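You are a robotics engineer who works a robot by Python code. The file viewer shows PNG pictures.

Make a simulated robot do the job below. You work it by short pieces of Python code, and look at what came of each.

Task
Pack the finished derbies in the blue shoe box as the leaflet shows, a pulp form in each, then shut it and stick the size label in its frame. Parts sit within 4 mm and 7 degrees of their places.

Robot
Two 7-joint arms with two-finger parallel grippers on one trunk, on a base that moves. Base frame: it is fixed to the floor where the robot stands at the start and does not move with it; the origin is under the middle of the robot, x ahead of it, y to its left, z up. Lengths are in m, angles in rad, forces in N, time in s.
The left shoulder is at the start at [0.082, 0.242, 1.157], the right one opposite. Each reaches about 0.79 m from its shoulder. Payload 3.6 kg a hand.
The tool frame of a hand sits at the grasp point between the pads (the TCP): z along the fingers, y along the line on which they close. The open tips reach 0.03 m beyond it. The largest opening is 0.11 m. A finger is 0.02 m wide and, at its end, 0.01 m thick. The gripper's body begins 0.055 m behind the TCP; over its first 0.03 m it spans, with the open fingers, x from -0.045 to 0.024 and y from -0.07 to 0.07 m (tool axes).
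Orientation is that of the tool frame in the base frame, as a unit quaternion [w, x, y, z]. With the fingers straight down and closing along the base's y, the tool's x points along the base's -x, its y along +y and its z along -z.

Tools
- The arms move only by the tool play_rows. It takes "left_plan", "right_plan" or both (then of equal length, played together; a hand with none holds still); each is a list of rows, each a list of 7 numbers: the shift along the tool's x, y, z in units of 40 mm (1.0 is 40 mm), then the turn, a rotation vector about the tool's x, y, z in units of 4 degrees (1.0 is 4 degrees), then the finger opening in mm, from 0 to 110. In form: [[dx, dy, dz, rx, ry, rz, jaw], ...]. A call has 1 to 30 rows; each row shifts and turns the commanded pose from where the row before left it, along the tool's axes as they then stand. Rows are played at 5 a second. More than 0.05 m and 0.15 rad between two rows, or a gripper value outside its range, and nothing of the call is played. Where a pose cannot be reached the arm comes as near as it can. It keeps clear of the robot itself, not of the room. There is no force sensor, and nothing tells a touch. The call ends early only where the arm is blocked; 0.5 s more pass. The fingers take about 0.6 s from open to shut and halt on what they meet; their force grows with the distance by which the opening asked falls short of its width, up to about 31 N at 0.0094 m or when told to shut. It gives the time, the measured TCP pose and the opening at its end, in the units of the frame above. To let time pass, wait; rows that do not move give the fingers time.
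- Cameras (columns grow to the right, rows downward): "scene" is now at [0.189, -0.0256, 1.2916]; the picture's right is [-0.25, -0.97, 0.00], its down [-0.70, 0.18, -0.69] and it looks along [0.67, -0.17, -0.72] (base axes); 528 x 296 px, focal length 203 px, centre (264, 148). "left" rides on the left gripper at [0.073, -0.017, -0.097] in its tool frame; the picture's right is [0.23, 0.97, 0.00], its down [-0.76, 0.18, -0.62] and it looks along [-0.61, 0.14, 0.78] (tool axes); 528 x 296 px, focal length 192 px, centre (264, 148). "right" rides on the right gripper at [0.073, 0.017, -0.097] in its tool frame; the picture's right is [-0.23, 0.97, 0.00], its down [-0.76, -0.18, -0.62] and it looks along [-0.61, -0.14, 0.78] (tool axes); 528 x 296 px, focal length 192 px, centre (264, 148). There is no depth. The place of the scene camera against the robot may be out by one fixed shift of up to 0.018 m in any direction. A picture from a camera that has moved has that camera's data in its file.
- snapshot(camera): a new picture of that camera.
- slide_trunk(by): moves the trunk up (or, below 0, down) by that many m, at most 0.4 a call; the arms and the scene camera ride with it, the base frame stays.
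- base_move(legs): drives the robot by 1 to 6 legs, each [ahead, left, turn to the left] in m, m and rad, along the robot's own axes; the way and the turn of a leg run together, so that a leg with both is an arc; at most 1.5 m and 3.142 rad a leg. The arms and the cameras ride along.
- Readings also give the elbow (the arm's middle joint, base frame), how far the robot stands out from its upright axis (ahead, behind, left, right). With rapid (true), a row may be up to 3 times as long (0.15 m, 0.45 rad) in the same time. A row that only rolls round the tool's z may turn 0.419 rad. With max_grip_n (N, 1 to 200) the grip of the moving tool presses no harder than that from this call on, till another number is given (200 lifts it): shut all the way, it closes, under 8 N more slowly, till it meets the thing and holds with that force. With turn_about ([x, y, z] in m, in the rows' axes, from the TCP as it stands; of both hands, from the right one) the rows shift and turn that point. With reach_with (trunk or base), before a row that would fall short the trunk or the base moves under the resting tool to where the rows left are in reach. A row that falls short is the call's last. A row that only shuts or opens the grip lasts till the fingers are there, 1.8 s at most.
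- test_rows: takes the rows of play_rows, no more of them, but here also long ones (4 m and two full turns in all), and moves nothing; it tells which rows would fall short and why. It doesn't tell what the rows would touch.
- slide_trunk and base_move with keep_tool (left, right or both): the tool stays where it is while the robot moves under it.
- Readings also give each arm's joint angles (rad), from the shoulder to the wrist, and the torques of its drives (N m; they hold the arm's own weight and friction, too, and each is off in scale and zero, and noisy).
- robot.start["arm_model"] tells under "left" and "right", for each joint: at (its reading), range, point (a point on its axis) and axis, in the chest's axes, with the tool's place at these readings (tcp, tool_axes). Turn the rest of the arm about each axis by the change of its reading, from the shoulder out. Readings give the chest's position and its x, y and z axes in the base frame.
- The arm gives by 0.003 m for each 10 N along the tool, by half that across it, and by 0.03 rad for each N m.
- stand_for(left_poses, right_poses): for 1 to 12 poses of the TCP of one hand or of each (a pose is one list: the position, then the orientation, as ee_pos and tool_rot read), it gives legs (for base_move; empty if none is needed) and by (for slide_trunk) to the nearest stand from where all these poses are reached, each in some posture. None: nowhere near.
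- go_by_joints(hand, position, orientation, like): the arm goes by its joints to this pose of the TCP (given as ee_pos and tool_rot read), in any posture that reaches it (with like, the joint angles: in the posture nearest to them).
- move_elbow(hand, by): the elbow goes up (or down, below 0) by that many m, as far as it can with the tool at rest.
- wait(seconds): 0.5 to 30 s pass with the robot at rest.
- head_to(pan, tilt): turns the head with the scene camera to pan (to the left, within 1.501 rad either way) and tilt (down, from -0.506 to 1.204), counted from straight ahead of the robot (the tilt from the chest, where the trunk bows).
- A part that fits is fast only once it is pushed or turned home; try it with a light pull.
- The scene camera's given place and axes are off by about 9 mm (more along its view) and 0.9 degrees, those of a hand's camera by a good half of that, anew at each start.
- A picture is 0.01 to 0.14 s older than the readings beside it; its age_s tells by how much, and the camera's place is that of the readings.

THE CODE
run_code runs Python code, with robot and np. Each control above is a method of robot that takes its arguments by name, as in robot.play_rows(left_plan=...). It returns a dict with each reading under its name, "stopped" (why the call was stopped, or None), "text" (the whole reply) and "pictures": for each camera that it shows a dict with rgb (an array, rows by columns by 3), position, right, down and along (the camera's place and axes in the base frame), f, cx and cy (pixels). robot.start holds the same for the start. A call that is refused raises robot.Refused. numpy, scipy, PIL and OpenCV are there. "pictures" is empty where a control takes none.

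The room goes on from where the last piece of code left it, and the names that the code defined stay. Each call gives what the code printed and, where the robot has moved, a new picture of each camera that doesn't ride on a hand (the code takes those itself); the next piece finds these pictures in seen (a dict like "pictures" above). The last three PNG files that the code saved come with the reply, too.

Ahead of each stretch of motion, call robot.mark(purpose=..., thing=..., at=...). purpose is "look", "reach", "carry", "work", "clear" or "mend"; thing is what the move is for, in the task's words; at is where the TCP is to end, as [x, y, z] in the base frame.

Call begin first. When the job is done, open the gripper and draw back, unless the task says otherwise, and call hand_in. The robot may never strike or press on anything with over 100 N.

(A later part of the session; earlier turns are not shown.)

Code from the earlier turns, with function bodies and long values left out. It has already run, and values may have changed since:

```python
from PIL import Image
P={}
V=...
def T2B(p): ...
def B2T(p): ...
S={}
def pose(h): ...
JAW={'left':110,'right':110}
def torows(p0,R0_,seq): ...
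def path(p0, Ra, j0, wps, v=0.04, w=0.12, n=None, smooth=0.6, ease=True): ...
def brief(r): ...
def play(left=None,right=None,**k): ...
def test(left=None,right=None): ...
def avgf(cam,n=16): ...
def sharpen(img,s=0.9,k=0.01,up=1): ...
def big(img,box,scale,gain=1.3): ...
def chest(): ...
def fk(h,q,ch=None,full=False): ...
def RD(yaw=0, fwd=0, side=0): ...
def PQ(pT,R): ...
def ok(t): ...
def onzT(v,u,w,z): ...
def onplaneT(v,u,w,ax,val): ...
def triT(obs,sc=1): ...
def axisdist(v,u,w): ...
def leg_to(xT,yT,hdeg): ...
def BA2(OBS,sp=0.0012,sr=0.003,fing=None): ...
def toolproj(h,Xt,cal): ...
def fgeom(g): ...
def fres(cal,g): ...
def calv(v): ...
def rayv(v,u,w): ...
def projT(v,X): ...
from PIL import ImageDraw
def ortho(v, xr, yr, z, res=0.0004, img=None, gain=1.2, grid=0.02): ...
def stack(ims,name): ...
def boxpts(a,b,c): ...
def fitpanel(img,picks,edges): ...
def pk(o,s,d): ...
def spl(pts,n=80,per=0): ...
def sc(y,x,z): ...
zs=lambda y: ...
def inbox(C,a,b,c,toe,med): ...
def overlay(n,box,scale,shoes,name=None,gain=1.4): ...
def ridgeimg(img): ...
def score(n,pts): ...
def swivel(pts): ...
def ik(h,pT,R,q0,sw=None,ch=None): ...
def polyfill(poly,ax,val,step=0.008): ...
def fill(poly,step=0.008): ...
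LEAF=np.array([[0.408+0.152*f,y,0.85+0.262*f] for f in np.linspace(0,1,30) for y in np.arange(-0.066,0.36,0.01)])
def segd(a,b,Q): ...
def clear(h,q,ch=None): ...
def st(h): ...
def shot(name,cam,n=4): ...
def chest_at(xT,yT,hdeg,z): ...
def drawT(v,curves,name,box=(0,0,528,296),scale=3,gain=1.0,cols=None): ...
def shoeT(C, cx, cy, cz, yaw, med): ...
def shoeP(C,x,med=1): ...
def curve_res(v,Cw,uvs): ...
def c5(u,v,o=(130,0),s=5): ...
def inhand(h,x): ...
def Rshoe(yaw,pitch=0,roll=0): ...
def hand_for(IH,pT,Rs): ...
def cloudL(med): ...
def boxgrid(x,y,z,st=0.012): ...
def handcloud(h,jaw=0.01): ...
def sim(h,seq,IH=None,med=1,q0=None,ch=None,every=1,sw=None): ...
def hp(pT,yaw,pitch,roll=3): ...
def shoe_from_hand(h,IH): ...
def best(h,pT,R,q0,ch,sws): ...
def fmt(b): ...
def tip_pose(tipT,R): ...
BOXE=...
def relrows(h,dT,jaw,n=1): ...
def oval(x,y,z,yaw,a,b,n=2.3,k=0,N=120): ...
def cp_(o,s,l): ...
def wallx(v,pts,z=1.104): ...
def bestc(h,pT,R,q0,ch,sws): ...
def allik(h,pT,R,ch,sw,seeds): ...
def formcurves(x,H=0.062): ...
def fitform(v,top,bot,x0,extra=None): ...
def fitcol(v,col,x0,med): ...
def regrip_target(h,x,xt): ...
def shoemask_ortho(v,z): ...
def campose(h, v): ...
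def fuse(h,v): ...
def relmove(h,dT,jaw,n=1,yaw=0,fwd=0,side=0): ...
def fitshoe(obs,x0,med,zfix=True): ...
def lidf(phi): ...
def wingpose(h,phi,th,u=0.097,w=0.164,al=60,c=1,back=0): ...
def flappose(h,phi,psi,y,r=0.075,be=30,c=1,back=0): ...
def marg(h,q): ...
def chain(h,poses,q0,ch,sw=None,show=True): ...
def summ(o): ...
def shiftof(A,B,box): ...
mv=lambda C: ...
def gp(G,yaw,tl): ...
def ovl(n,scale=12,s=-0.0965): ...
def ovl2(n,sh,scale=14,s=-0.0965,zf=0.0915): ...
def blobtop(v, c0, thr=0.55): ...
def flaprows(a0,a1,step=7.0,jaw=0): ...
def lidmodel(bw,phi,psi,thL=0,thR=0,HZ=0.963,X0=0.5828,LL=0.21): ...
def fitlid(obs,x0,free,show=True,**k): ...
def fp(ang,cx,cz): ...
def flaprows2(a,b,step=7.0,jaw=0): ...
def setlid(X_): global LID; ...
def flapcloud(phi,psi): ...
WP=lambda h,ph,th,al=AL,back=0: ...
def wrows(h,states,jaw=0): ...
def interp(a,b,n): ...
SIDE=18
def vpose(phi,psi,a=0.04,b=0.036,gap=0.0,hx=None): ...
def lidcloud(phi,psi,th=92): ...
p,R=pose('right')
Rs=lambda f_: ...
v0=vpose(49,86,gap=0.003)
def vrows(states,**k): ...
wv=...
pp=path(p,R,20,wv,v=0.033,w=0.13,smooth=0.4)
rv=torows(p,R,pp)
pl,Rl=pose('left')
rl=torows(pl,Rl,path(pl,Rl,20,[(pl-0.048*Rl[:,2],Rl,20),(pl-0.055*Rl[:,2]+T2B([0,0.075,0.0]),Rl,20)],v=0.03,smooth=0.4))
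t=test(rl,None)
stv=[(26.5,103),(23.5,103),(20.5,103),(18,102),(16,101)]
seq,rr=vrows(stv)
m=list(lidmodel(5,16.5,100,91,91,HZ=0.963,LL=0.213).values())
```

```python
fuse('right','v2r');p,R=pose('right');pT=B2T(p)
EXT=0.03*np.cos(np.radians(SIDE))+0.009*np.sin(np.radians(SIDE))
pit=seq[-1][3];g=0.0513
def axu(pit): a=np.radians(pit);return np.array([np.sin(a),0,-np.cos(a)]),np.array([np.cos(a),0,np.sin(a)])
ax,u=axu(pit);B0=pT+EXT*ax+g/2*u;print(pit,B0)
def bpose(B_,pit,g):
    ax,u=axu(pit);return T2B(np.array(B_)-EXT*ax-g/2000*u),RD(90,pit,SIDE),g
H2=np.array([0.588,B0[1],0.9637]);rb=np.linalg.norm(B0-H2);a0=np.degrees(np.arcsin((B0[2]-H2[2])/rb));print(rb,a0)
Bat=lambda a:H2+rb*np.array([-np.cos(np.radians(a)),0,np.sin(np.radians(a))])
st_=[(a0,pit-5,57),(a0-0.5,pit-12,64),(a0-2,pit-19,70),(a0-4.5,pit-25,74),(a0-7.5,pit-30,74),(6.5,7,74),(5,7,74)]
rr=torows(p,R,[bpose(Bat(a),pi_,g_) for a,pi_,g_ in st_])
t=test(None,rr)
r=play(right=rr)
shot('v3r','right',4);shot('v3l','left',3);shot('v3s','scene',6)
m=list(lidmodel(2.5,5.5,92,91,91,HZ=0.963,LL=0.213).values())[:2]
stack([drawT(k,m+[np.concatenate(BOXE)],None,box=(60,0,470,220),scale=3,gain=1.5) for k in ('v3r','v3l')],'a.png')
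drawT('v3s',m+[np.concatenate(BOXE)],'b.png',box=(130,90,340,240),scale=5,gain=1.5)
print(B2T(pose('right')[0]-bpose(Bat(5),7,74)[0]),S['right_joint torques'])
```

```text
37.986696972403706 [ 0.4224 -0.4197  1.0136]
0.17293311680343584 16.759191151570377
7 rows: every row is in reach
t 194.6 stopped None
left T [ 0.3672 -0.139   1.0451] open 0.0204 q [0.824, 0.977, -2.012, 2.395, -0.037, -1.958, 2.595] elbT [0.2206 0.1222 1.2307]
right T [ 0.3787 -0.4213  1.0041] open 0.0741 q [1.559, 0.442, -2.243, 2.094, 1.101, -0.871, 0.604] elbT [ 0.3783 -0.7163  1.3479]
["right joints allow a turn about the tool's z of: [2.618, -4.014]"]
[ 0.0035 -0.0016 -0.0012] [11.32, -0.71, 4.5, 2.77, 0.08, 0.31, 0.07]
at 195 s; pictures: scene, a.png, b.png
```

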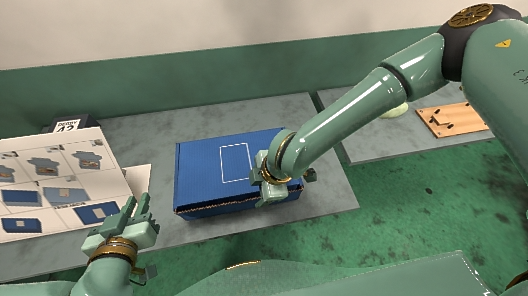

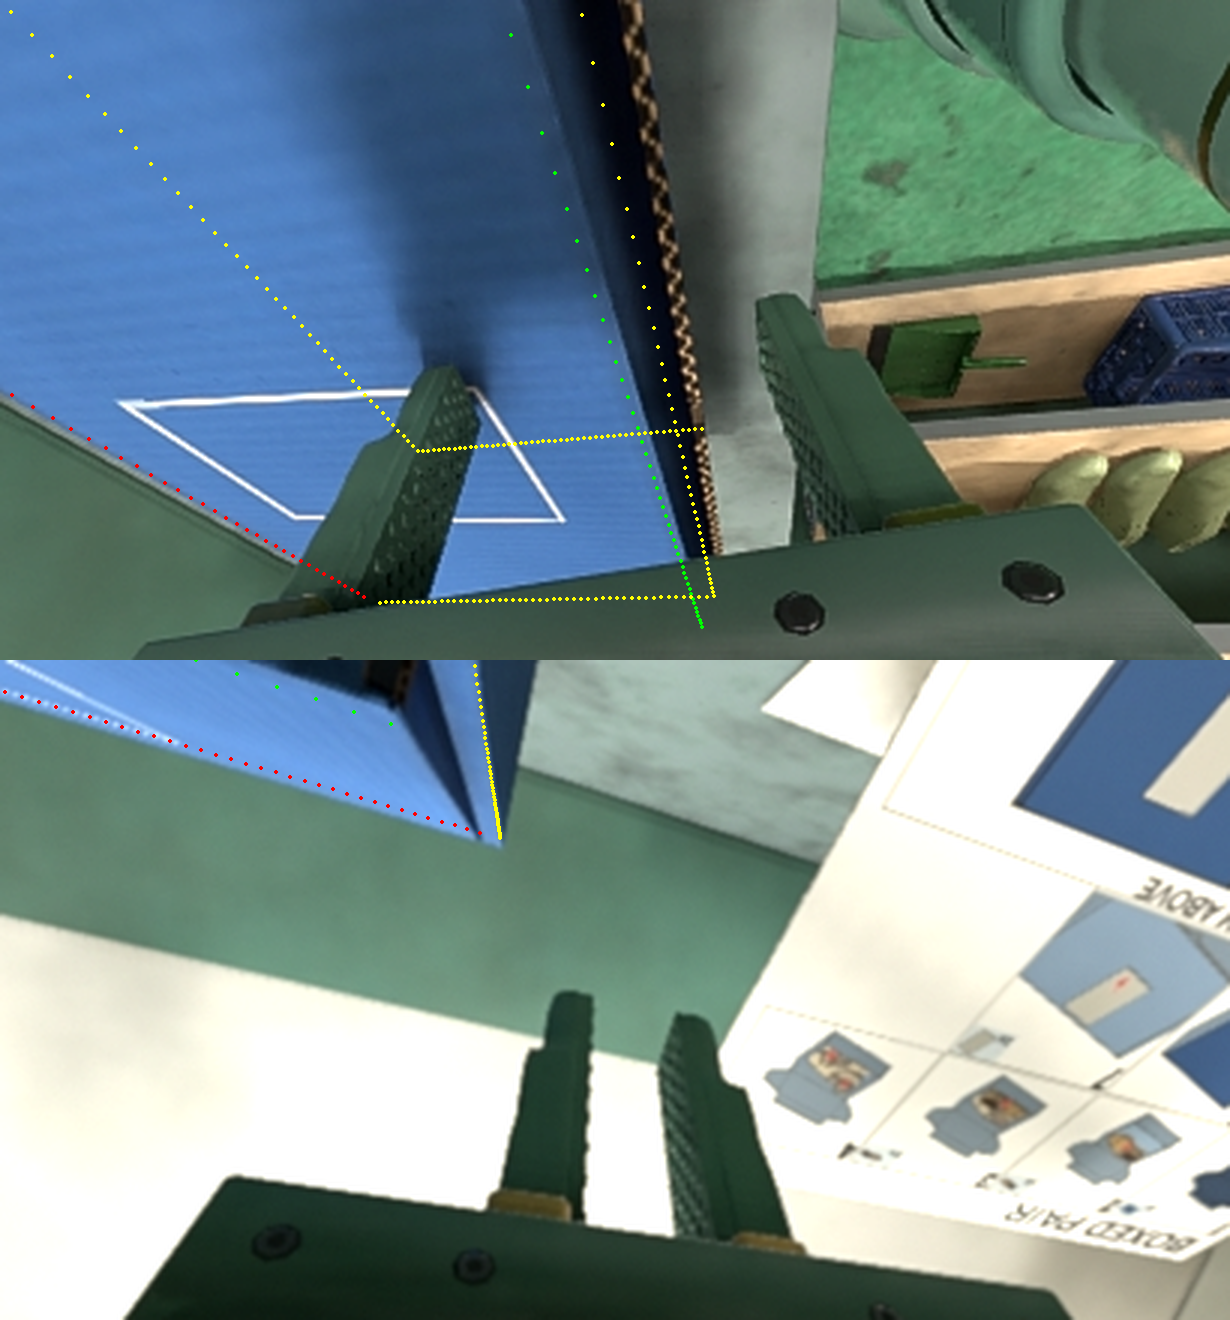

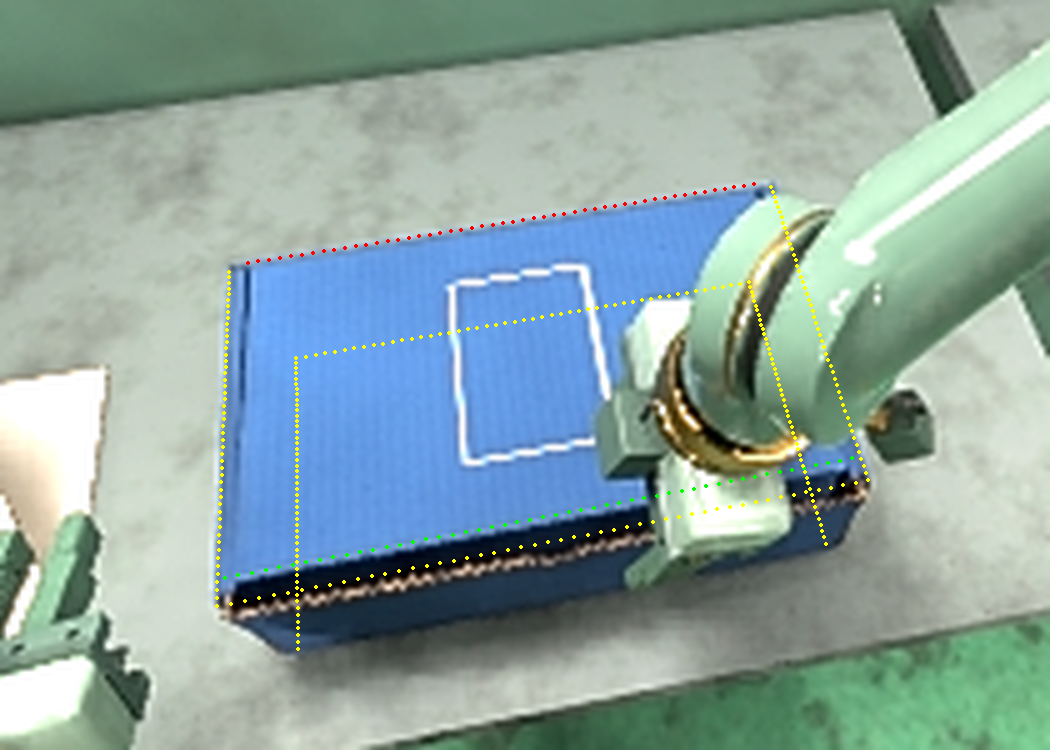

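```python
fuse('right','v3r');p,R=pose('right');pT=B2T(p);ax,u=axu(7);B1=pT+EXT*ax+0.037*u;print(B1)
dz=B1[2]-0.9650
r=play(right=torows(p,R,[(p+T2B([-0.0012*f_,0,-dz*f_]),R,74) for f_ in (0.35,0.7,0.9,1.0)]))
shot('v4r','right',4);shot('v4l','left',3);shot('v4s','scene',6)
stack([drawT(k,[np.concatenate(BOXE)],None,box=(60,0,470,220),scale=3,gain=1.5) for k in ('v4r','v4l')],'a.png')
drawT('v4s',[np.concatenate(BOXE)],'b.png',box=(130,90,340,240),scale=5,gain=1.5)
print(B2T(pose('right')[0]-p),-dz,S['right_joint torques'])
```

```text
[ 0.4185 -0.4205  0.9779]
t 195.7 stopped None
left T [ 0.3673 -0.1388  1.0451] open 0.0204 q [0.824, 0.977, -2.012, 2.395, -0.037, -1.958, 2.595] elbT [0.2206 0.1222 1.2307]
right T [ 0.3757 -0.4217  0.9919] open 0.0741 q [1.52, 0.438, -2.246, 2.07, 1.066, -0.867, 0.606] elbT [ 0.3792 -0.7172  1.3381]
["right joints allow a turn about the tool's z of: [2.618, -4.014]"]
[-0.0022 -0.0012 -0.0126] -0.012905673899073156 [11.66, -0.94, 4.21, 3.0, 0.18, 0.28, 0.1]
at 196 s; pictures: scene, a.png, b.png
```

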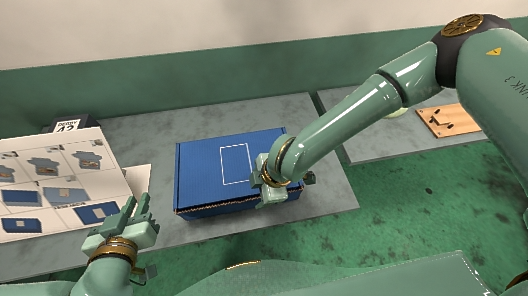

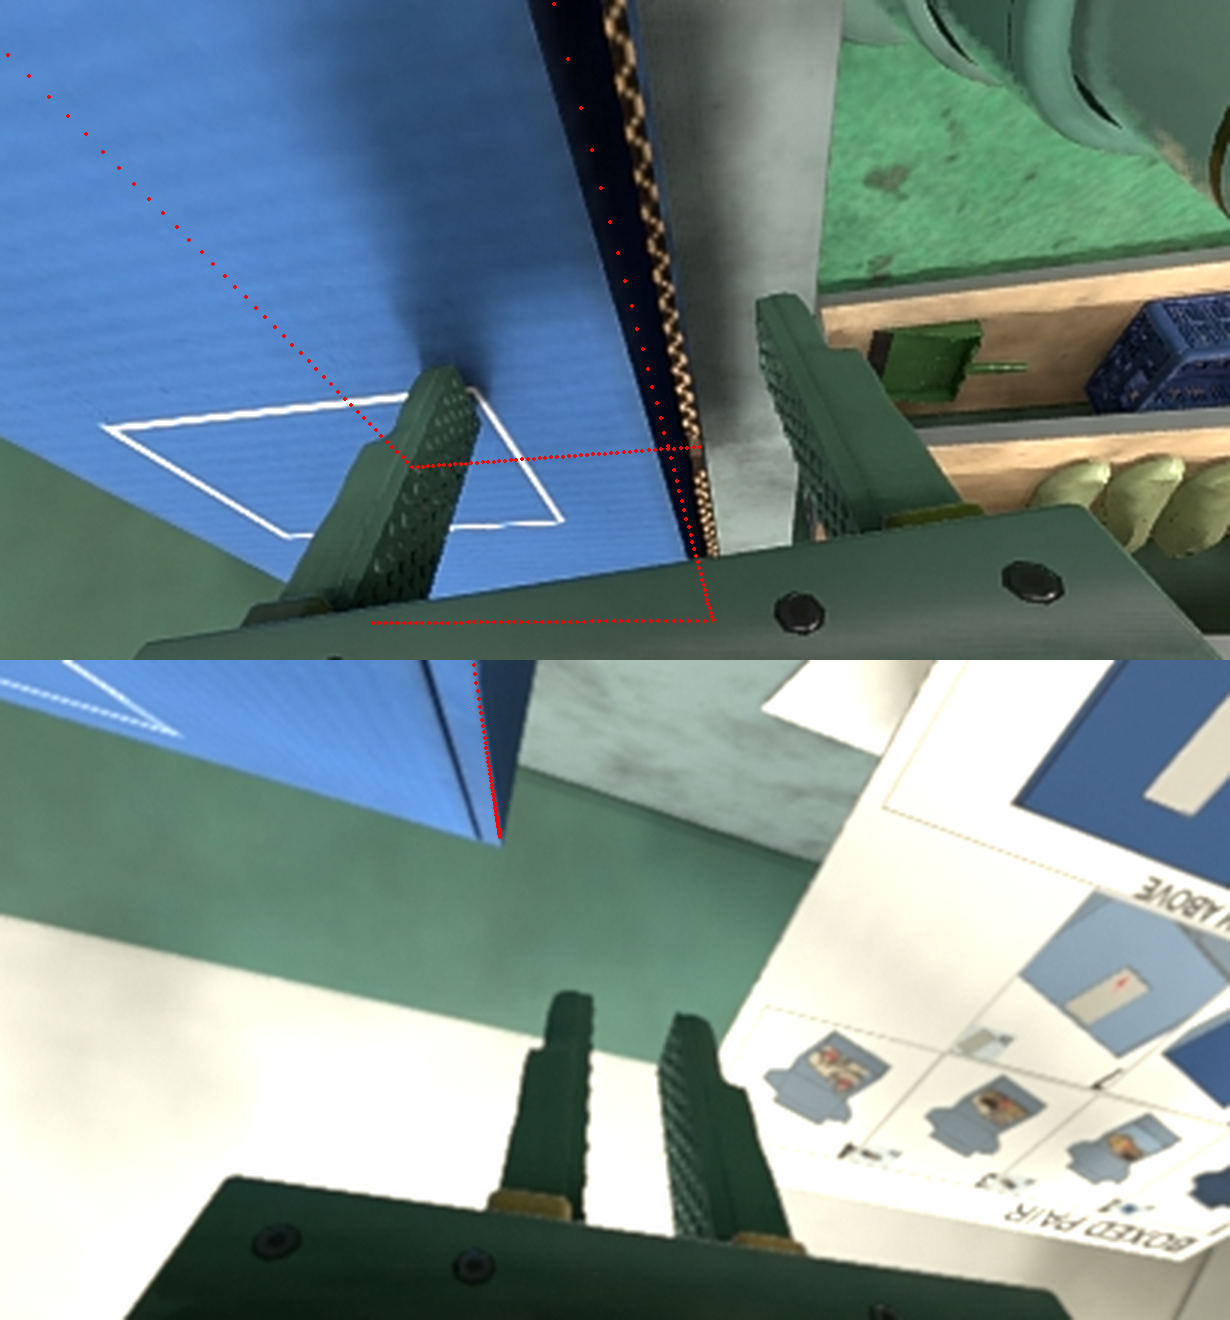

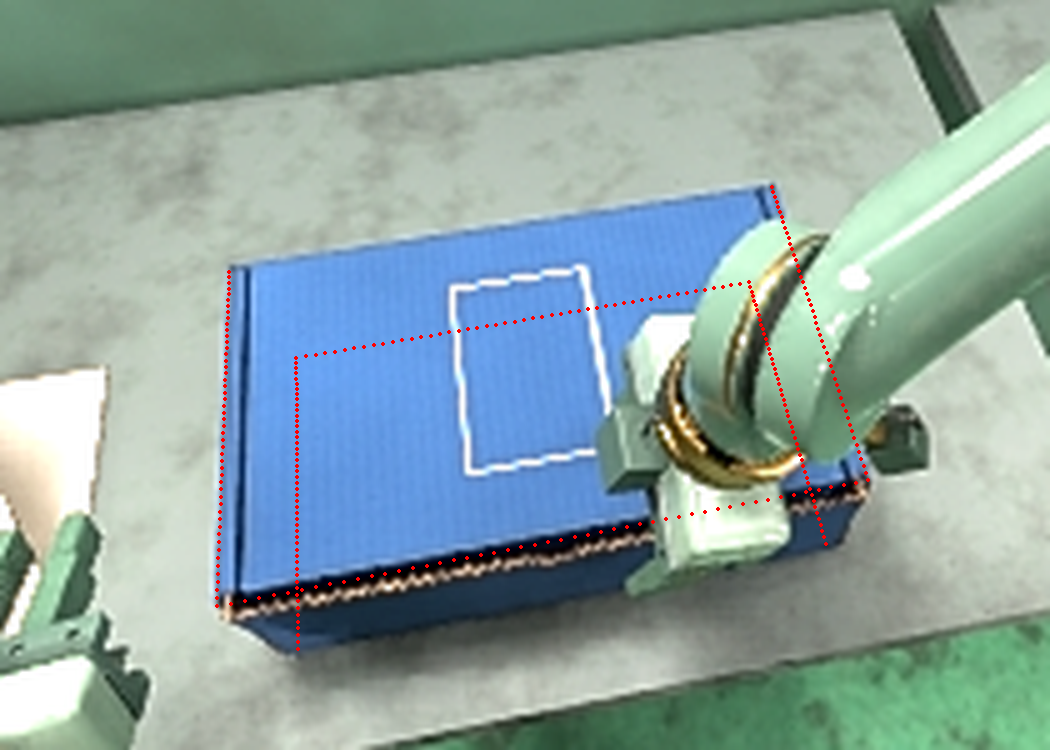

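```python
fuse('right','v4r');p,R=pose('right');pT=B2T(p);ax,u=axu(7);B2=pT+EXT*ax+0.037*u;print(B2)
pc=B2T(campose('right','v4r')[0]);dcx=pT[0]-pc[0]
print('wall top',[onzT('v4r',60+a/3,b/3,0.9625).round(4) for a,b in [(612,5),(650,220),(690,420)]],'lid edge',[onzT('v4r',60+a/3,b/3,0.964).round(4) for a,b in [(528,5),(590,220),(650,420)]],dcx)
xA=0.3700+dcx
gE=(B2[0]-xA)/np.cos(np.radians(20))*1000;print(gE)
Bq=B2+[0,0,-0.0006]
st_=[(B2,13,70),(Bq,20,63),(Bq,20,57),(Bq,20,53),(Bq,20,gE),(Bq,20,gE)]
rr=torows(p,R,[bpose(*s_) for s_ in st_])
robot.mark(purpose='work',thing='front wall of the shoe box',at=list(map(float,bpose(*st_[-1])[0])))
r=play(right=rr,max_grip_n=10)
shot('v5r','right',4);shot('v5s','scene',6)
drawT('v5r',[np.concatenate(BOXE)],'a.png',box=(60,0,470,220),scale=3,gain=1.5)
drawT('v5s',[np.concatenate(BOXE)],'b.png',box=(130,90,340,240),scale=5,gain=1.5)
```

```text
[ 0.4163 -0.421   0.9653]
wall top [array([ 0.361 , -0.4862,  0.9625]), array([ 0.3615, -0.4509,  0.9625]), array([ 0.361 , -0.3844,  0.9625])] lid edge [array([ 0.3724, -0.4891,  0.964 ]), array([ 0.3724, -0.454 ,  0.964 ]), array([ 0.3719, -0.3881,  0.964 ])] -9.281363507085416e-06
49.240561774355044
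t 197.4 stopped None
left T [ 0.3669 -0.1391  1.0453] open 0.0204 q [0.824, 0.977, -2.012, 2.395, -0.037, -1.958, 2.595] elbT [0.2206 0.1222 1.2307]
right T [ 0.3801 -0.4195  0.9861] open 0.0541 q [1.401, 0.466, -2.21, 2.124, 0.759, -1.096, 0.815] elbT [ 0.3721 -0.7237  1.3029]
["right joints allow a turn about the tool's z of: [3.491, -4.189]"]
at 197 s; pictures: scene, a.png, b.png
```

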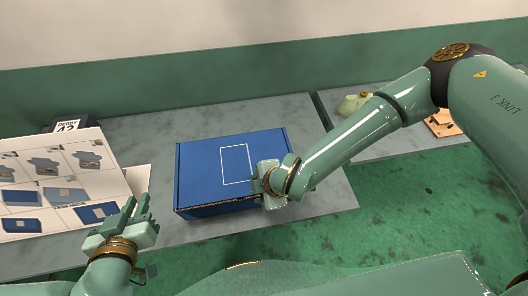

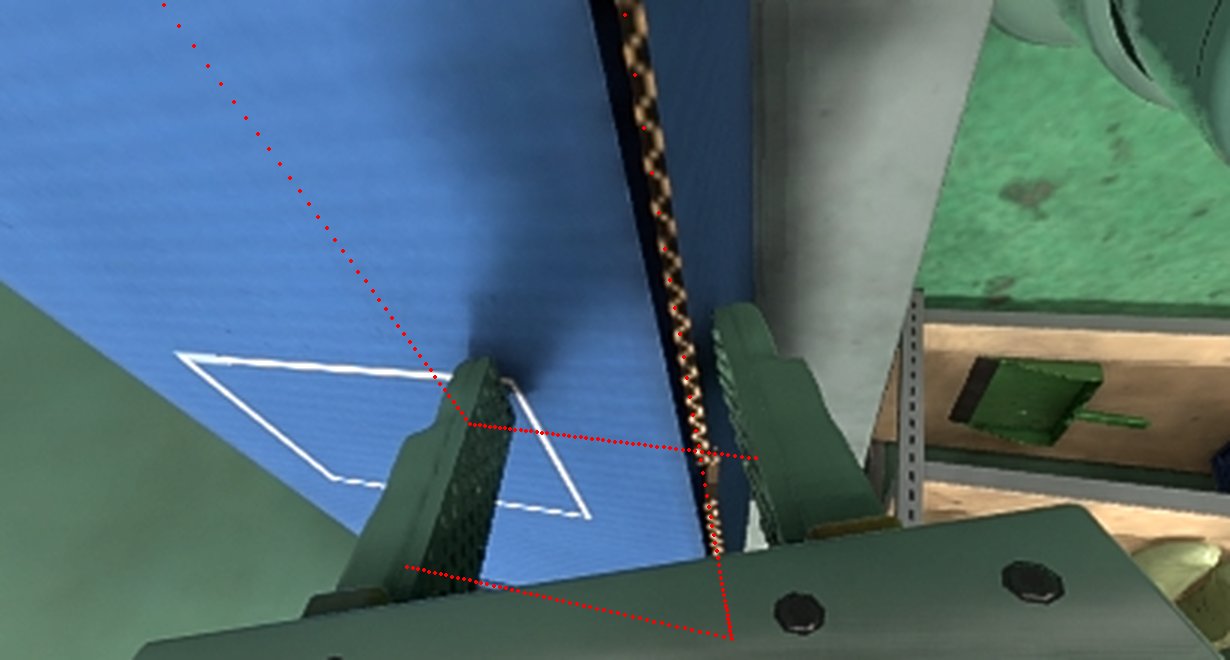

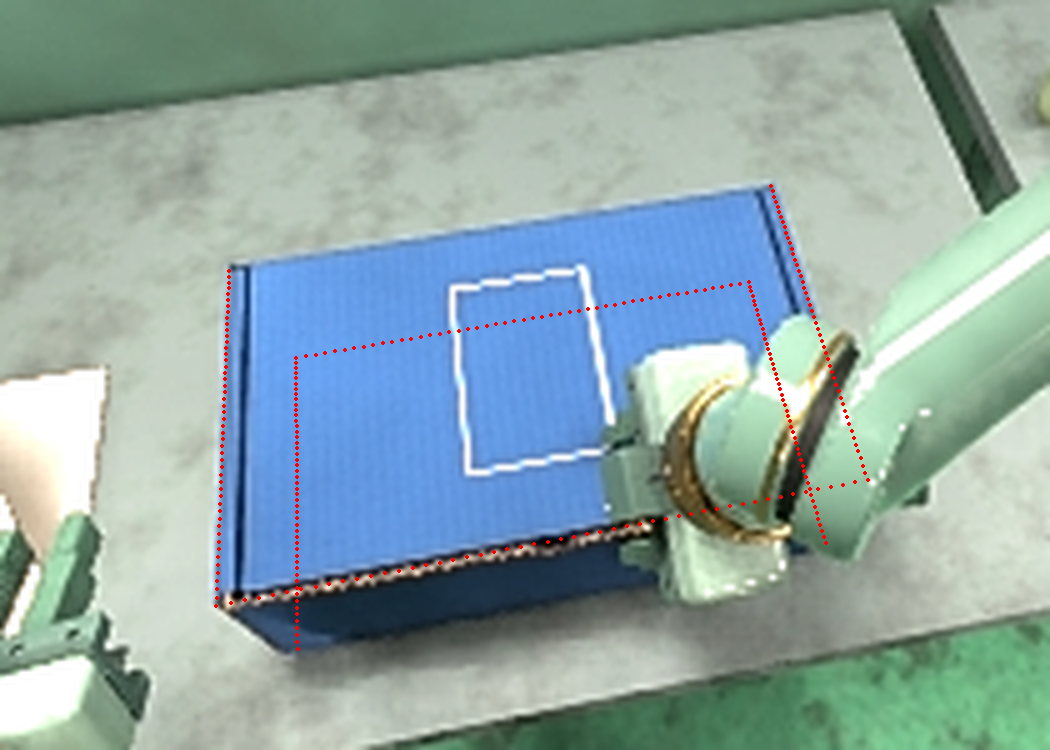

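```python
p,R=pose('right');pT=B2T(p);ax,u=axu(20);B3=pT+EXT*ax+0.027*u
robot.mark(purpose='clear',thing='lid of the shoe box',at=list(map(float,p+[0,0,0.08])))
st_=[(B3,20,64),(B3+[0,0,0.008],20,68),(B3+[0,0,0.03],17,66),(B3+[0,-0.005,0.06],12,60),(B3+[0.0,-0.01,0.075],10,56)]
r=play(right=torows(p,R,[bpose(*s_) for s_ in st_]))
shot('v6r','right',4);shot('v6l','left',4);shot('v6s','scene',8)
stack([drawT(k,[np.concatenate(BOXE)],None,box=(60,0,470,220),scale=3,gain=1.5) for k in ('v6r','v6l')],'a.png')
drawT('v6s',[np.concatenate(BOXE)],'b.png',box=(130,90,340,240),scale=5,gain=1.5)
```

```text
t 198.9 stopped None
left T [ 0.3672 -0.139   1.0451] open 0.0204 q [0.824, 0.979, -2.012, 2.398, -0.035, -1.96, 2.594] elbT [0.2227 0.1239 1.2273]
right T [ 0.3846 -0.433   1.0669] open 0.0563 q [1.705, 0.529, -2.197, 2.244, 1.185, -0.948, 0.614] elbT [ 0.3697 -0.7408  1.3902]
["right joints allow a turn about the tool's z of: [2.443, -4.014]"]
at 199 s; pictures: scene, a.png, b.png
```

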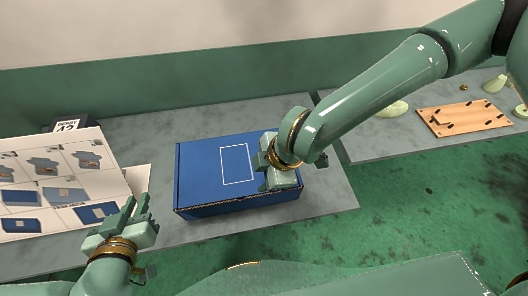

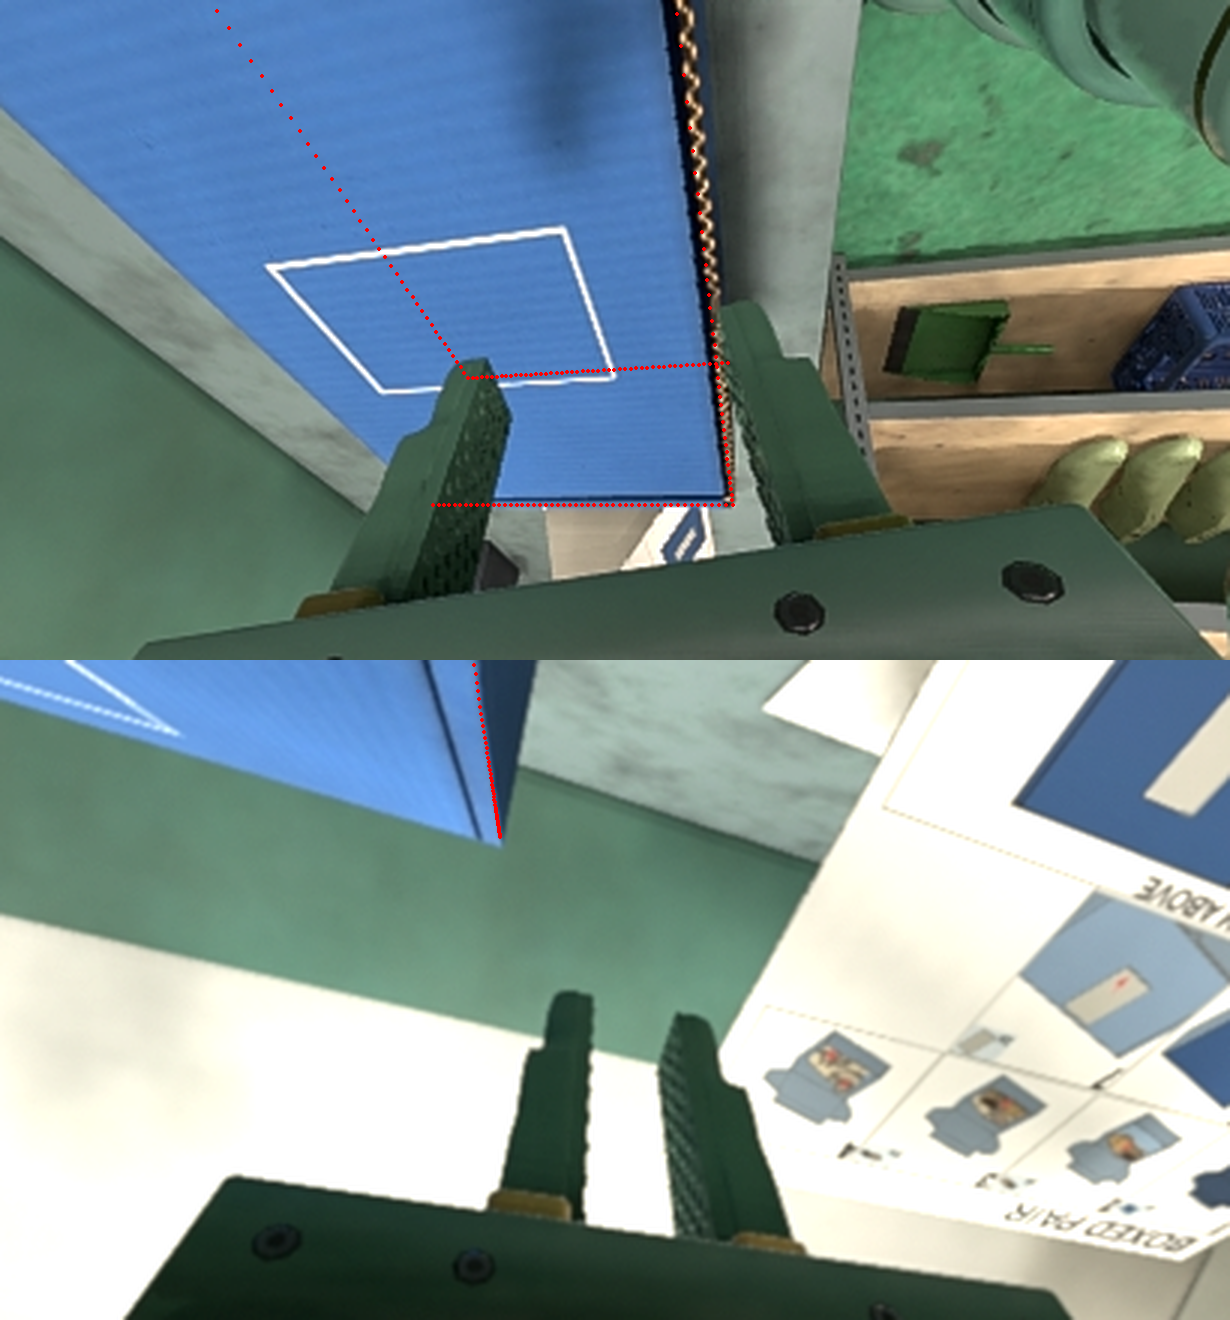

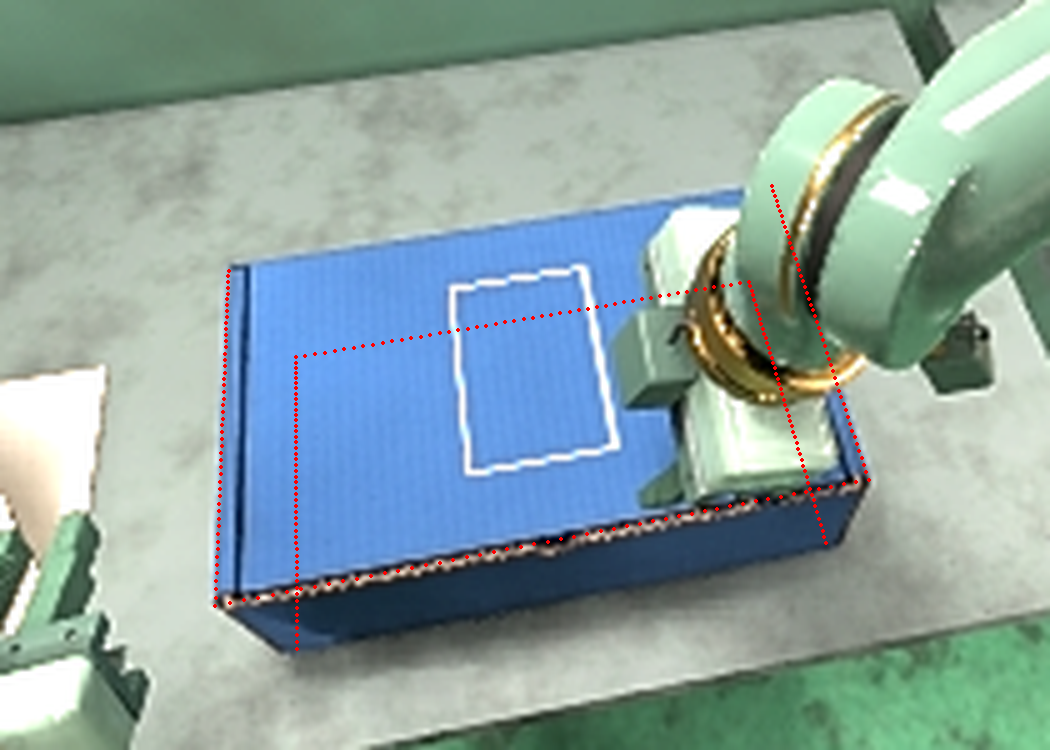

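```python
cr=cp_((60,0),3,[(269,267),(565,230),(613,376),(383,392)]);cs=cp_((130,90),5,[(453,288),(583,268),(617,447),(469,474)])
# order: right cam: back-right, front-right, front-left, back-left ; scene: back-left, back-right, front-right, front-left
pairs={'BR':(cr[0],cs[1]),'FR':(cr[1],cs[2]),'FL':(cr[2],cs[3]),'BL':(cr[3],cs[0])}
FRM={}
for k,(a,b) in pairs.items():
    o=[('v6r',*a),('v6s',*b)]
    if k=='BL': o.append(('v6l',60+177/3,74/3))
    X_,res=triT(o);FRM[k]=X_;print(k,X_.round(4),res,onzT('v6r',*a,0.964).round(4),onzT('v6s',*b,0.964).round(4))
big(P['v6r']['rgb'].astype(float),(200,120,330,185),9,1.5).save('a.png')
big(P['v6l']['rgb'].astype(float),(150,0,260,75),10,1.5).save('b.png')
ims=[]
for k in ['s0_scene','s1','s2_scene','s3_scene','l4','l5','s7','s8']:
    u=projT(k,np.array([[0.74,0.21,0.91]]))[0] if k in V else None;print(k,u,B2T(P[k]['position']).round(2))
```

```text
BR [ 0.5386 -0.4113  0.9667] [(np.float64(-0.4), np.float64(0.0)), (np.float64(-0.0), np.float64(0.1))] [ 0.5411 -0.4093  0.964 ] [ 0.5409 -0.4115  0.964 ]
FR [ 0.4145 -0.4114  0.9666] [(np.float64(0.0), np.float64(-0.0)), (np.float64(-0.0), np.float64(-0.0))] [ 0.4156 -0.4095  0.964 ] [ 0.4156 -0.4115  0.964 ]
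FL [ 0.4166 -0.3276  0.9631] [(np.float64(0.3), np.float64(-0.1)), (np.float64(-0.0), np.float64(-0.1))] [ 0.4167 -0.3285  0.964 ] [ 0.4158 -0.3278  0.964 ]
BL [ 0.5408 -0.3275  0.9658] [(np.float64(-1.0), np.float64(0.4)), (np.float64(-0.8), np.float64(0.0)), (np.float64(-2.3), np.float64(-2.0))] [ 0.5406 -0.3261  0.964 ] [ 0.5417 -0.3297  0.964 ]
s0_scene None [ 0.18 -0.06  1.29]
s1 [270.6072 142.7187] [0.19 0.03 1.31]
s2_scene None [0.12 0.04 1.61]
s3_scene None [ 0.1  -0.05  1.58]
l4 [303.651  147.7404] [0.31 0.11 1.16]
l5 [271.0449 143.3008] [0.37 0.2  1.15]
s7 [ 57.4209 215.2222] [ 0.26 -0.35  1.59]
s8 [ -7.0267 198.8235] [ 0.29 -0.35  1.39]
at 199 s; pictures: a.png, b.png
```

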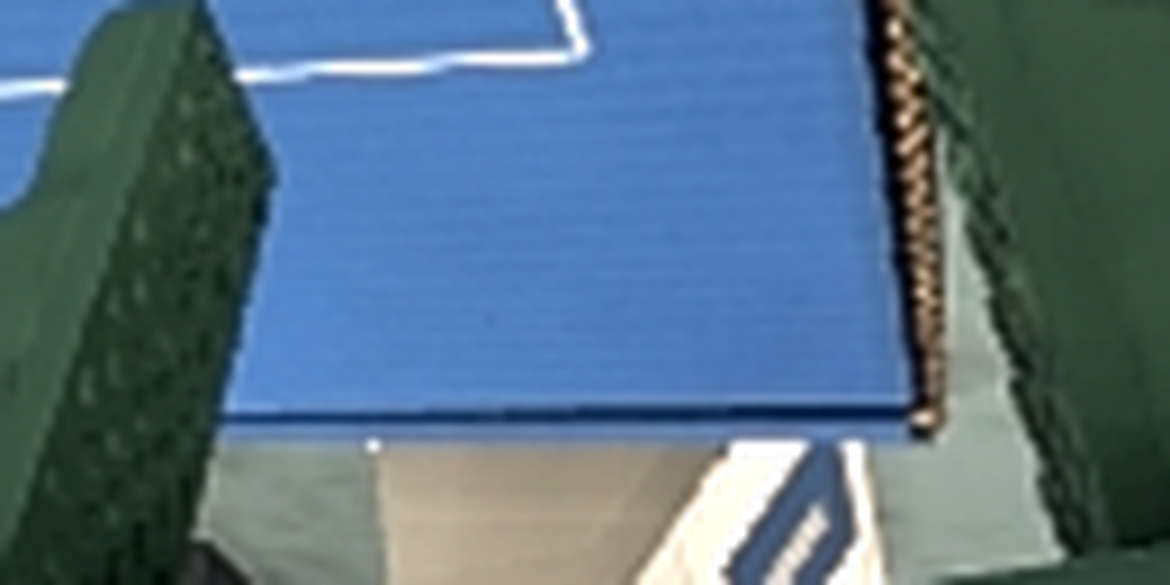

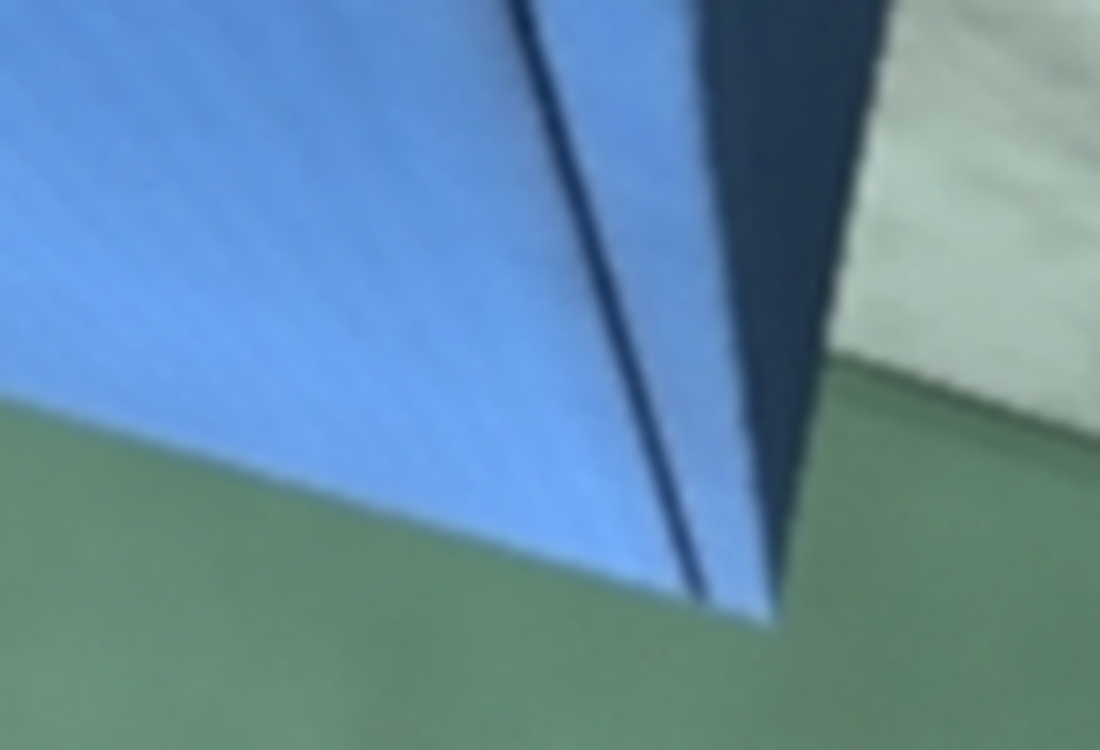

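```python
for k in ['s2_scene','s3_scene','s0_scene']:
    if k not in V: V[k]=('scene',P[k])
cand=[]
for k in V:
    try:
        pos=B2T(V[k][1]['position']);X_=np.array([[0.72,0.21,0.91]]);u=projT(k,X_)[0];dv=T2B(X_[0])-V[k][1]['position']
        if dv@np.array(V[k][1]['along'])>0 and 5<u[0]<523 and 5<u[1]<291: cand.append((round(np.linalg.norm(dv),2),k,u.round(),pos.round(2)))
    except Exception as e: pass
for c in sorted(cand,key=lambda a:a[0])[:60]: print(c)
def tile(keys,name,hw=40,hh=30,sc=5,cols=3):
    ims=[]
    for k in keys:
        u=projT(k,np.array([[0.72,0.21,0.90]]))[0];x0=int(np.clip(u[0]-hw,0,528-2*hw));y0=int(np.clip(u[1]-hh,0,296-2*hh))
        im=big(V[k][1]['rgb'].astype(float),(x0,y0,x0+2*hw,y0+2*hh),sc,1.15);ImageDraw.Draw(im).text((3,3),'%s %d %d'%(k,x0,y0),fill=(255,255,0));ims.append(im)
    W,H=ims[0].size;o=Image.new('RGB',(W*cols,H*((len(ims)+cols-1)//cols)))
    for i,im in enumerate(ims): o.paste(im,(i%cols*W,i//cols*H))
    o.save(name)
tile(['s2_scene','s3_scene','s7','wl4','v0l','wr0','fl0','fl7','fl9','v1r','v2r','fl3'],'a.png')
```

```text
(np.float64(0.43), 'l5', array([271., 139.]), array([0.37, 0.2 , 1.15]))
(np.float64(0.49), 'l4', array([305., 144.]), array([0.31, 0.11, 1.16]))
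(np.float64(0.5), 'l6', array([323.,  34.]), array([0.58, 0.24, 1.39]))
(np.float64(0.59), 'l0', array([350., 178.]), array([ 0.33, -0.05,  1.28]))
(np.float64(0.61), 'f1g', array([236., 290.]), array([ 0.5 , -0.34,  1.06]))
(np.float64(0.61), 'f1h', array([235., 290.]), array([ 0.5 , -0.34,  1.06]))
(np.float64(0.61), 'v1l', array([384.,  93.]), array([ 0.25, -0.17,  1.02]))
(np.float64(0.61), 'v2l', array([383.,  93.]), array([ 0.25, -0.16,  1.02]))
(np.float64(0.61), 'v3l', array([383.,  93.]), array([ 0.25, -0.16,  1.02]))
(np.float64(0.61), 'v4l', array([383.,  93.]), array([ 0.25, -0.16,  1.02]))
(np.float64(0.61), 'v6l', array([383.,  93.]), array([ 0.25, -0.16,  1.02]))
(np.float64(0.62), 'f1d', array([235., 284.]), array([ 0.49, -0.34,  1.06]))
(np.float64(0.62), 'f1e', array([234., 284.]), array([ 0.49, -0.34,  1.06]))
(np.float64(0.62), 'wl5', array([420., 106.]), array([ 0.3 , -0.24,  1.  ]))
(np.float64(0.62), 'v0l', array([419., 108.]), array([ 0.3 , -0.24,  1.  ]))
(np.float64(0.63), 'f1c', array([238., 262.]), array([ 0.49, -0.34,  1.11]))
(np.float64(0.63), 'wl4', array([409., 114.]), array([ 0.33, -0.24,  1.1 ]))
(np.float64(0.65), 'l15', array([ 98., 273.]), array([ 0.5 , -0.31,  1.24]))
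(np.float64(0.65), 'l19', array([128., 251.]), array([ 0.49, -0.34,  1.16]))
(np.float64(0.69), 's1', array([269., 146.]), array([0.19, 0.03, 1.31]))
(np.float64(0.71), 's0', array([ 86., 146.]), array([ 0.18, -0.06,  1.29]))
(np.float64(0.71), 's0_scene', array([ 86., 146.]), array([ 0.18, -0.06,  1.29]))
(np.float64(0.72), 'both1', array([226., 259.]), array([ 0.45, -0.4 ,  1.17]))
(np.float64(0.76), 'r25', array([221., 256.]), array([ 0.42, -0.46,  1.13]))
(np.float64(0.77), 'both2', array([231., 224.]), array([ 0.45, -0.4 ,  1.3 ]))
(np.float64(0.78), 'r24', array([308., 287.]), array([ 0.69, -0.55,  1.04]))
(np.float64(0.79), 'r22', array([306., 268.]), array([ 0.69, -0.56,  1.1 ]))
(np.float64(0.81), 'l2', array([324., 122.]), array([ 0.34, -0.05,  1.58]))
(np.float64(0.81), 'r27', array([232., 245.]), array([ 0.44, -0.5 ,  1.18]))
(np.float64(0.82), 'fl4', array([377., 176.]), array([ 0.45, -0.54,  1.11]))
(np.float64(0.82), 'fl5', array([377., 177.]), array([ 0.45, -0.54,  1.11]))
(np.float64(0.82), 'fl6', array([376., 176.]), array([ 0.45, -0.54,  1.11]))
(np.float64(0.83), 's15', array([ 34., 148.]), array([ 0.29, -0.33,  1.38]))
(np.float64(0.83), 'r20', array([234., 278.]), array([ 0.31, -0.47,  1.16]))
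(np.float64(0.83), 'fl3', array([373., 169.]), array([ 0.44, -0.54,  1.12]))
(np.float64(0.83), 'v0r', array([228., 201.]), array([ 0.44, -0.52,  1.2 ]))
(np.float64(0.83), 'v3r', array([215., 221.]), array([ 0.35, -0.52,  1.07]))
(np.float64(0.83), 'v4r', array([214., 224.]), array([ 0.35, -0.52,  1.06]))
(np.float64(0.83), 'v5r', array([224., 207.]), array([ 0.34, -0.52,  1.04]))
(np.float64(0.84), 'upR', array([227., 278.]), array([ 0.41, -0.53,  1.16]))
(np.float64(0.84), 'v1r', array([244., 181.]), array([ 0.35, -0.52,  1.11]))
(np.float64(0.84), 'v2r', array([247., 177.]), array([ 0.33, -0.52,  1.07]))
(np.float64(0.85), 'fl8', array([259., 180.]), array([ 0.55, -0.56,  1.24]))
(np.float64(0.86), 'r33', array([233., 279.]), array([ 0.42, -0.56,  1.16]))
(np.float64(0.86), 'fl1', array([256., 147.]), array([ 0.56, -0.54,  1.31]))
(np.float64(0.86), 'fl2', array([312., 132.]), array([ 0.46, -0.54,  1.25]))
(np.float64(0.86), 'fl7', array([264., 172.]), array([ 0.58, -0.56,  1.27]))
(np.float64(0.86), 'v6r', array([224., 199.]), array([ 0.35, -0.53,  1.13]))
(np.float64(0.88), 'fl9', array([259., 167.]), array([ 0.55, -0.56,  1.31]))
(np.float64(0.9), 'fl0', array([257., 140.]), array([ 0.56, -0.56,  1.36]))
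(np.float64(0.91), 's20', array([ 27., 123.]), array([ 0.2 , -0.38,  1.37]))
(np.float64(0.91), 'f1s', array([ 27., 123.]), array([ 0.2 , -0.38,  1.37]))
(np.float64(0.91), 'f1bs', array([ 27., 123.]), array([ 0.2 , -0.38,  1.37]))
(np.float64(0.91), 'wr2', array([479.,  86.]), array([ 0.4 , -0.61,  1.17]))
(np.float64(0.92), 's21', array([ 31., 118.]), array([ 0.29, -0.46,  1.37]))
(np.float64(0.92), 's25', array([ 31., 118.]), array([ 0.29, -0.46,  1.37]))
(np.float64(0.92), 's26', array([ 31., 118.]), array([ 0.29, -0.46,  1.37]))
(np.float64(0.92), 's27', array([ 31., 118.]), array([ 0.29, -0.46,  1.37]))
(np.float64(0.92), 's31', array([ 31., 117.]), array([ 0.29, -0.46,  1.37]))
(np.float64(0.92), 's32', array([ 31., 117.]), array([ 0.29, -0.46,  1.37]))
at 199 s; pictures: a.png
```

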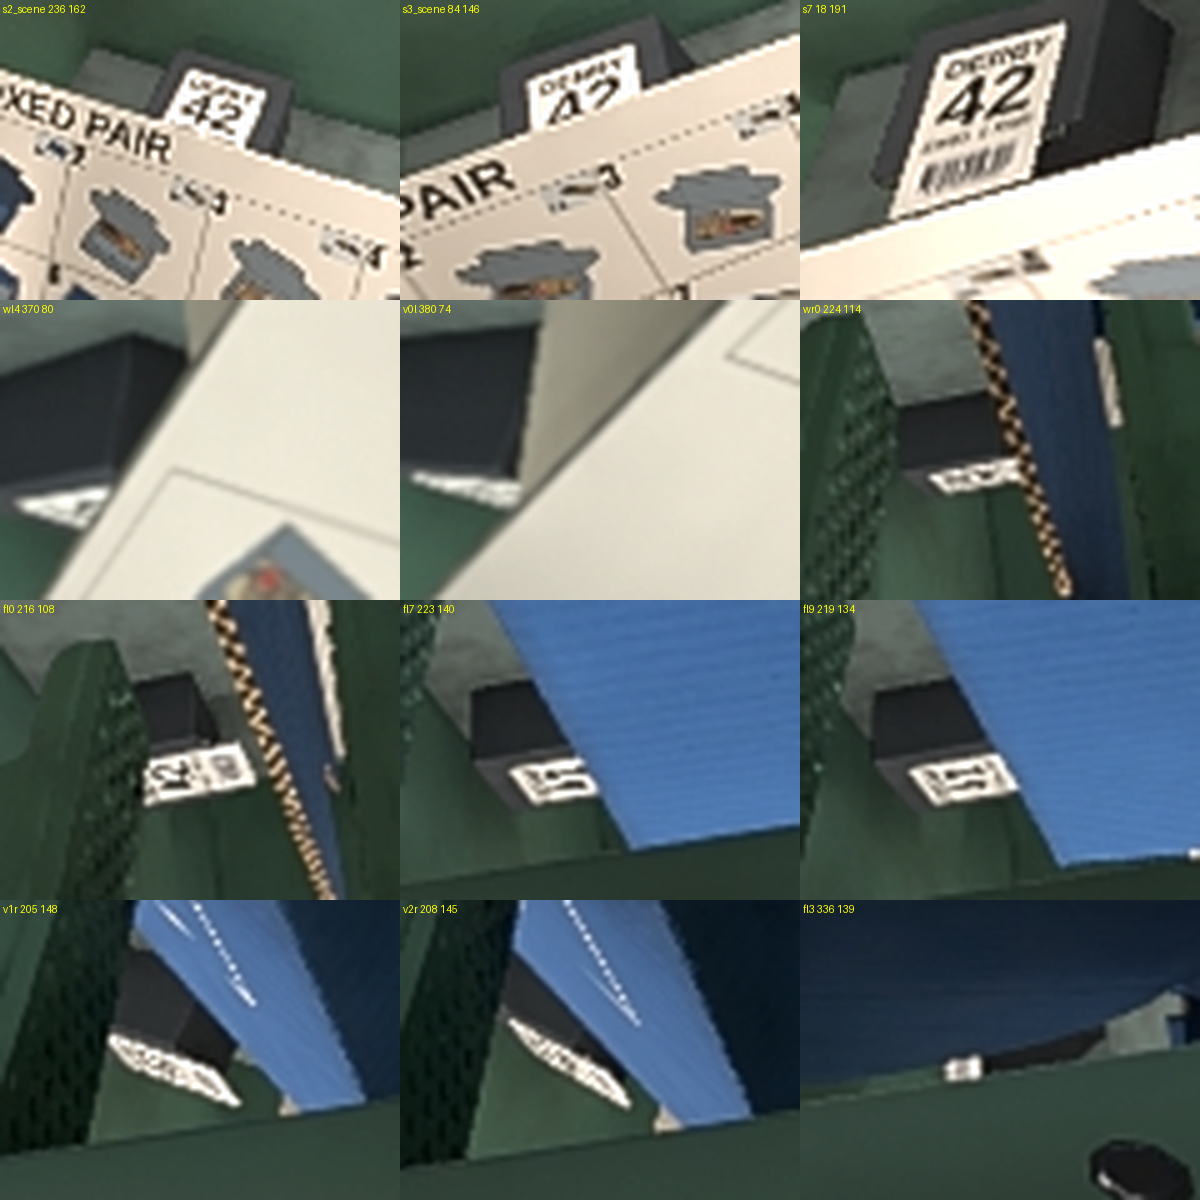

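```python
O={'BR':[('s7',71.2,195.4),('v2r',230,168.6),('v1r',227,175.2),('wl4',373,120.6),('v0l',382.2,108.8),('fl9',240.8,167.6),('s2_scene',289.4,180),('s3_scene',130.8,154.8)],
'BL':[('s7',46,201),('fl9',248.4,175.2),('s2_scene',274,174.8),('s3_scene',109,162)],
'FR':[('fl0',263.6,136.6),('v2r',249.4,179.6),('v1r',247.8,181.2),('s7',63.2,227.6)],
'FL':[('fl0',267.2,144.6),('v2r',254.4,186.8),('v1r',253.4,189.2),('s7',35.6,236)]}
LB={}
for k,o in O.items():
    X_,res=triT(o);LB[k]=X_;print(k,X_.round(4),[(float(a),float(b)) for a,b in res])
tile(['l6','l2','r25','r22','r24','r27'],'a.png',hw=45,hh=32,sc=5,cols=3)
big(V['l6'][1]['rgb'].astype(float),(260,0,400,90),8,1.3).save('b.png')
print(LEAF.min(0),LEAF.max(0))
```

```text
BR [0.792  0.1694 0.9248] [(-0.0, 0.7), (-0.7, 0.3), (-1.7, -0.4), (0.6, -1.2), (0.2, -0.3), (0.5, 0.8), (0.3, 0.6), (-0.9, 0.5)]
BL [0.7892 0.2433 0.9316] [(-1.3, 1.8), (-1.4, 1.0), (0.7, 0.9), (-0.3, 0.1)]
FR [0.6822 0.1727 0.9199] [(-0.4, -0.0), (0.6, -0.1), (0.3, 0.7), (0.8, -0.8)]
FL [0.68   0.2468 0.9226] [(-0.1, -0.1), (0.4, 0.3), (-0.1, 0.1), (0.2, -0.5)]
[ 0.408 -0.066  0.85 ] [0.56  0.354 1.112]
at 199 s; pictures: a.png, b.png
```

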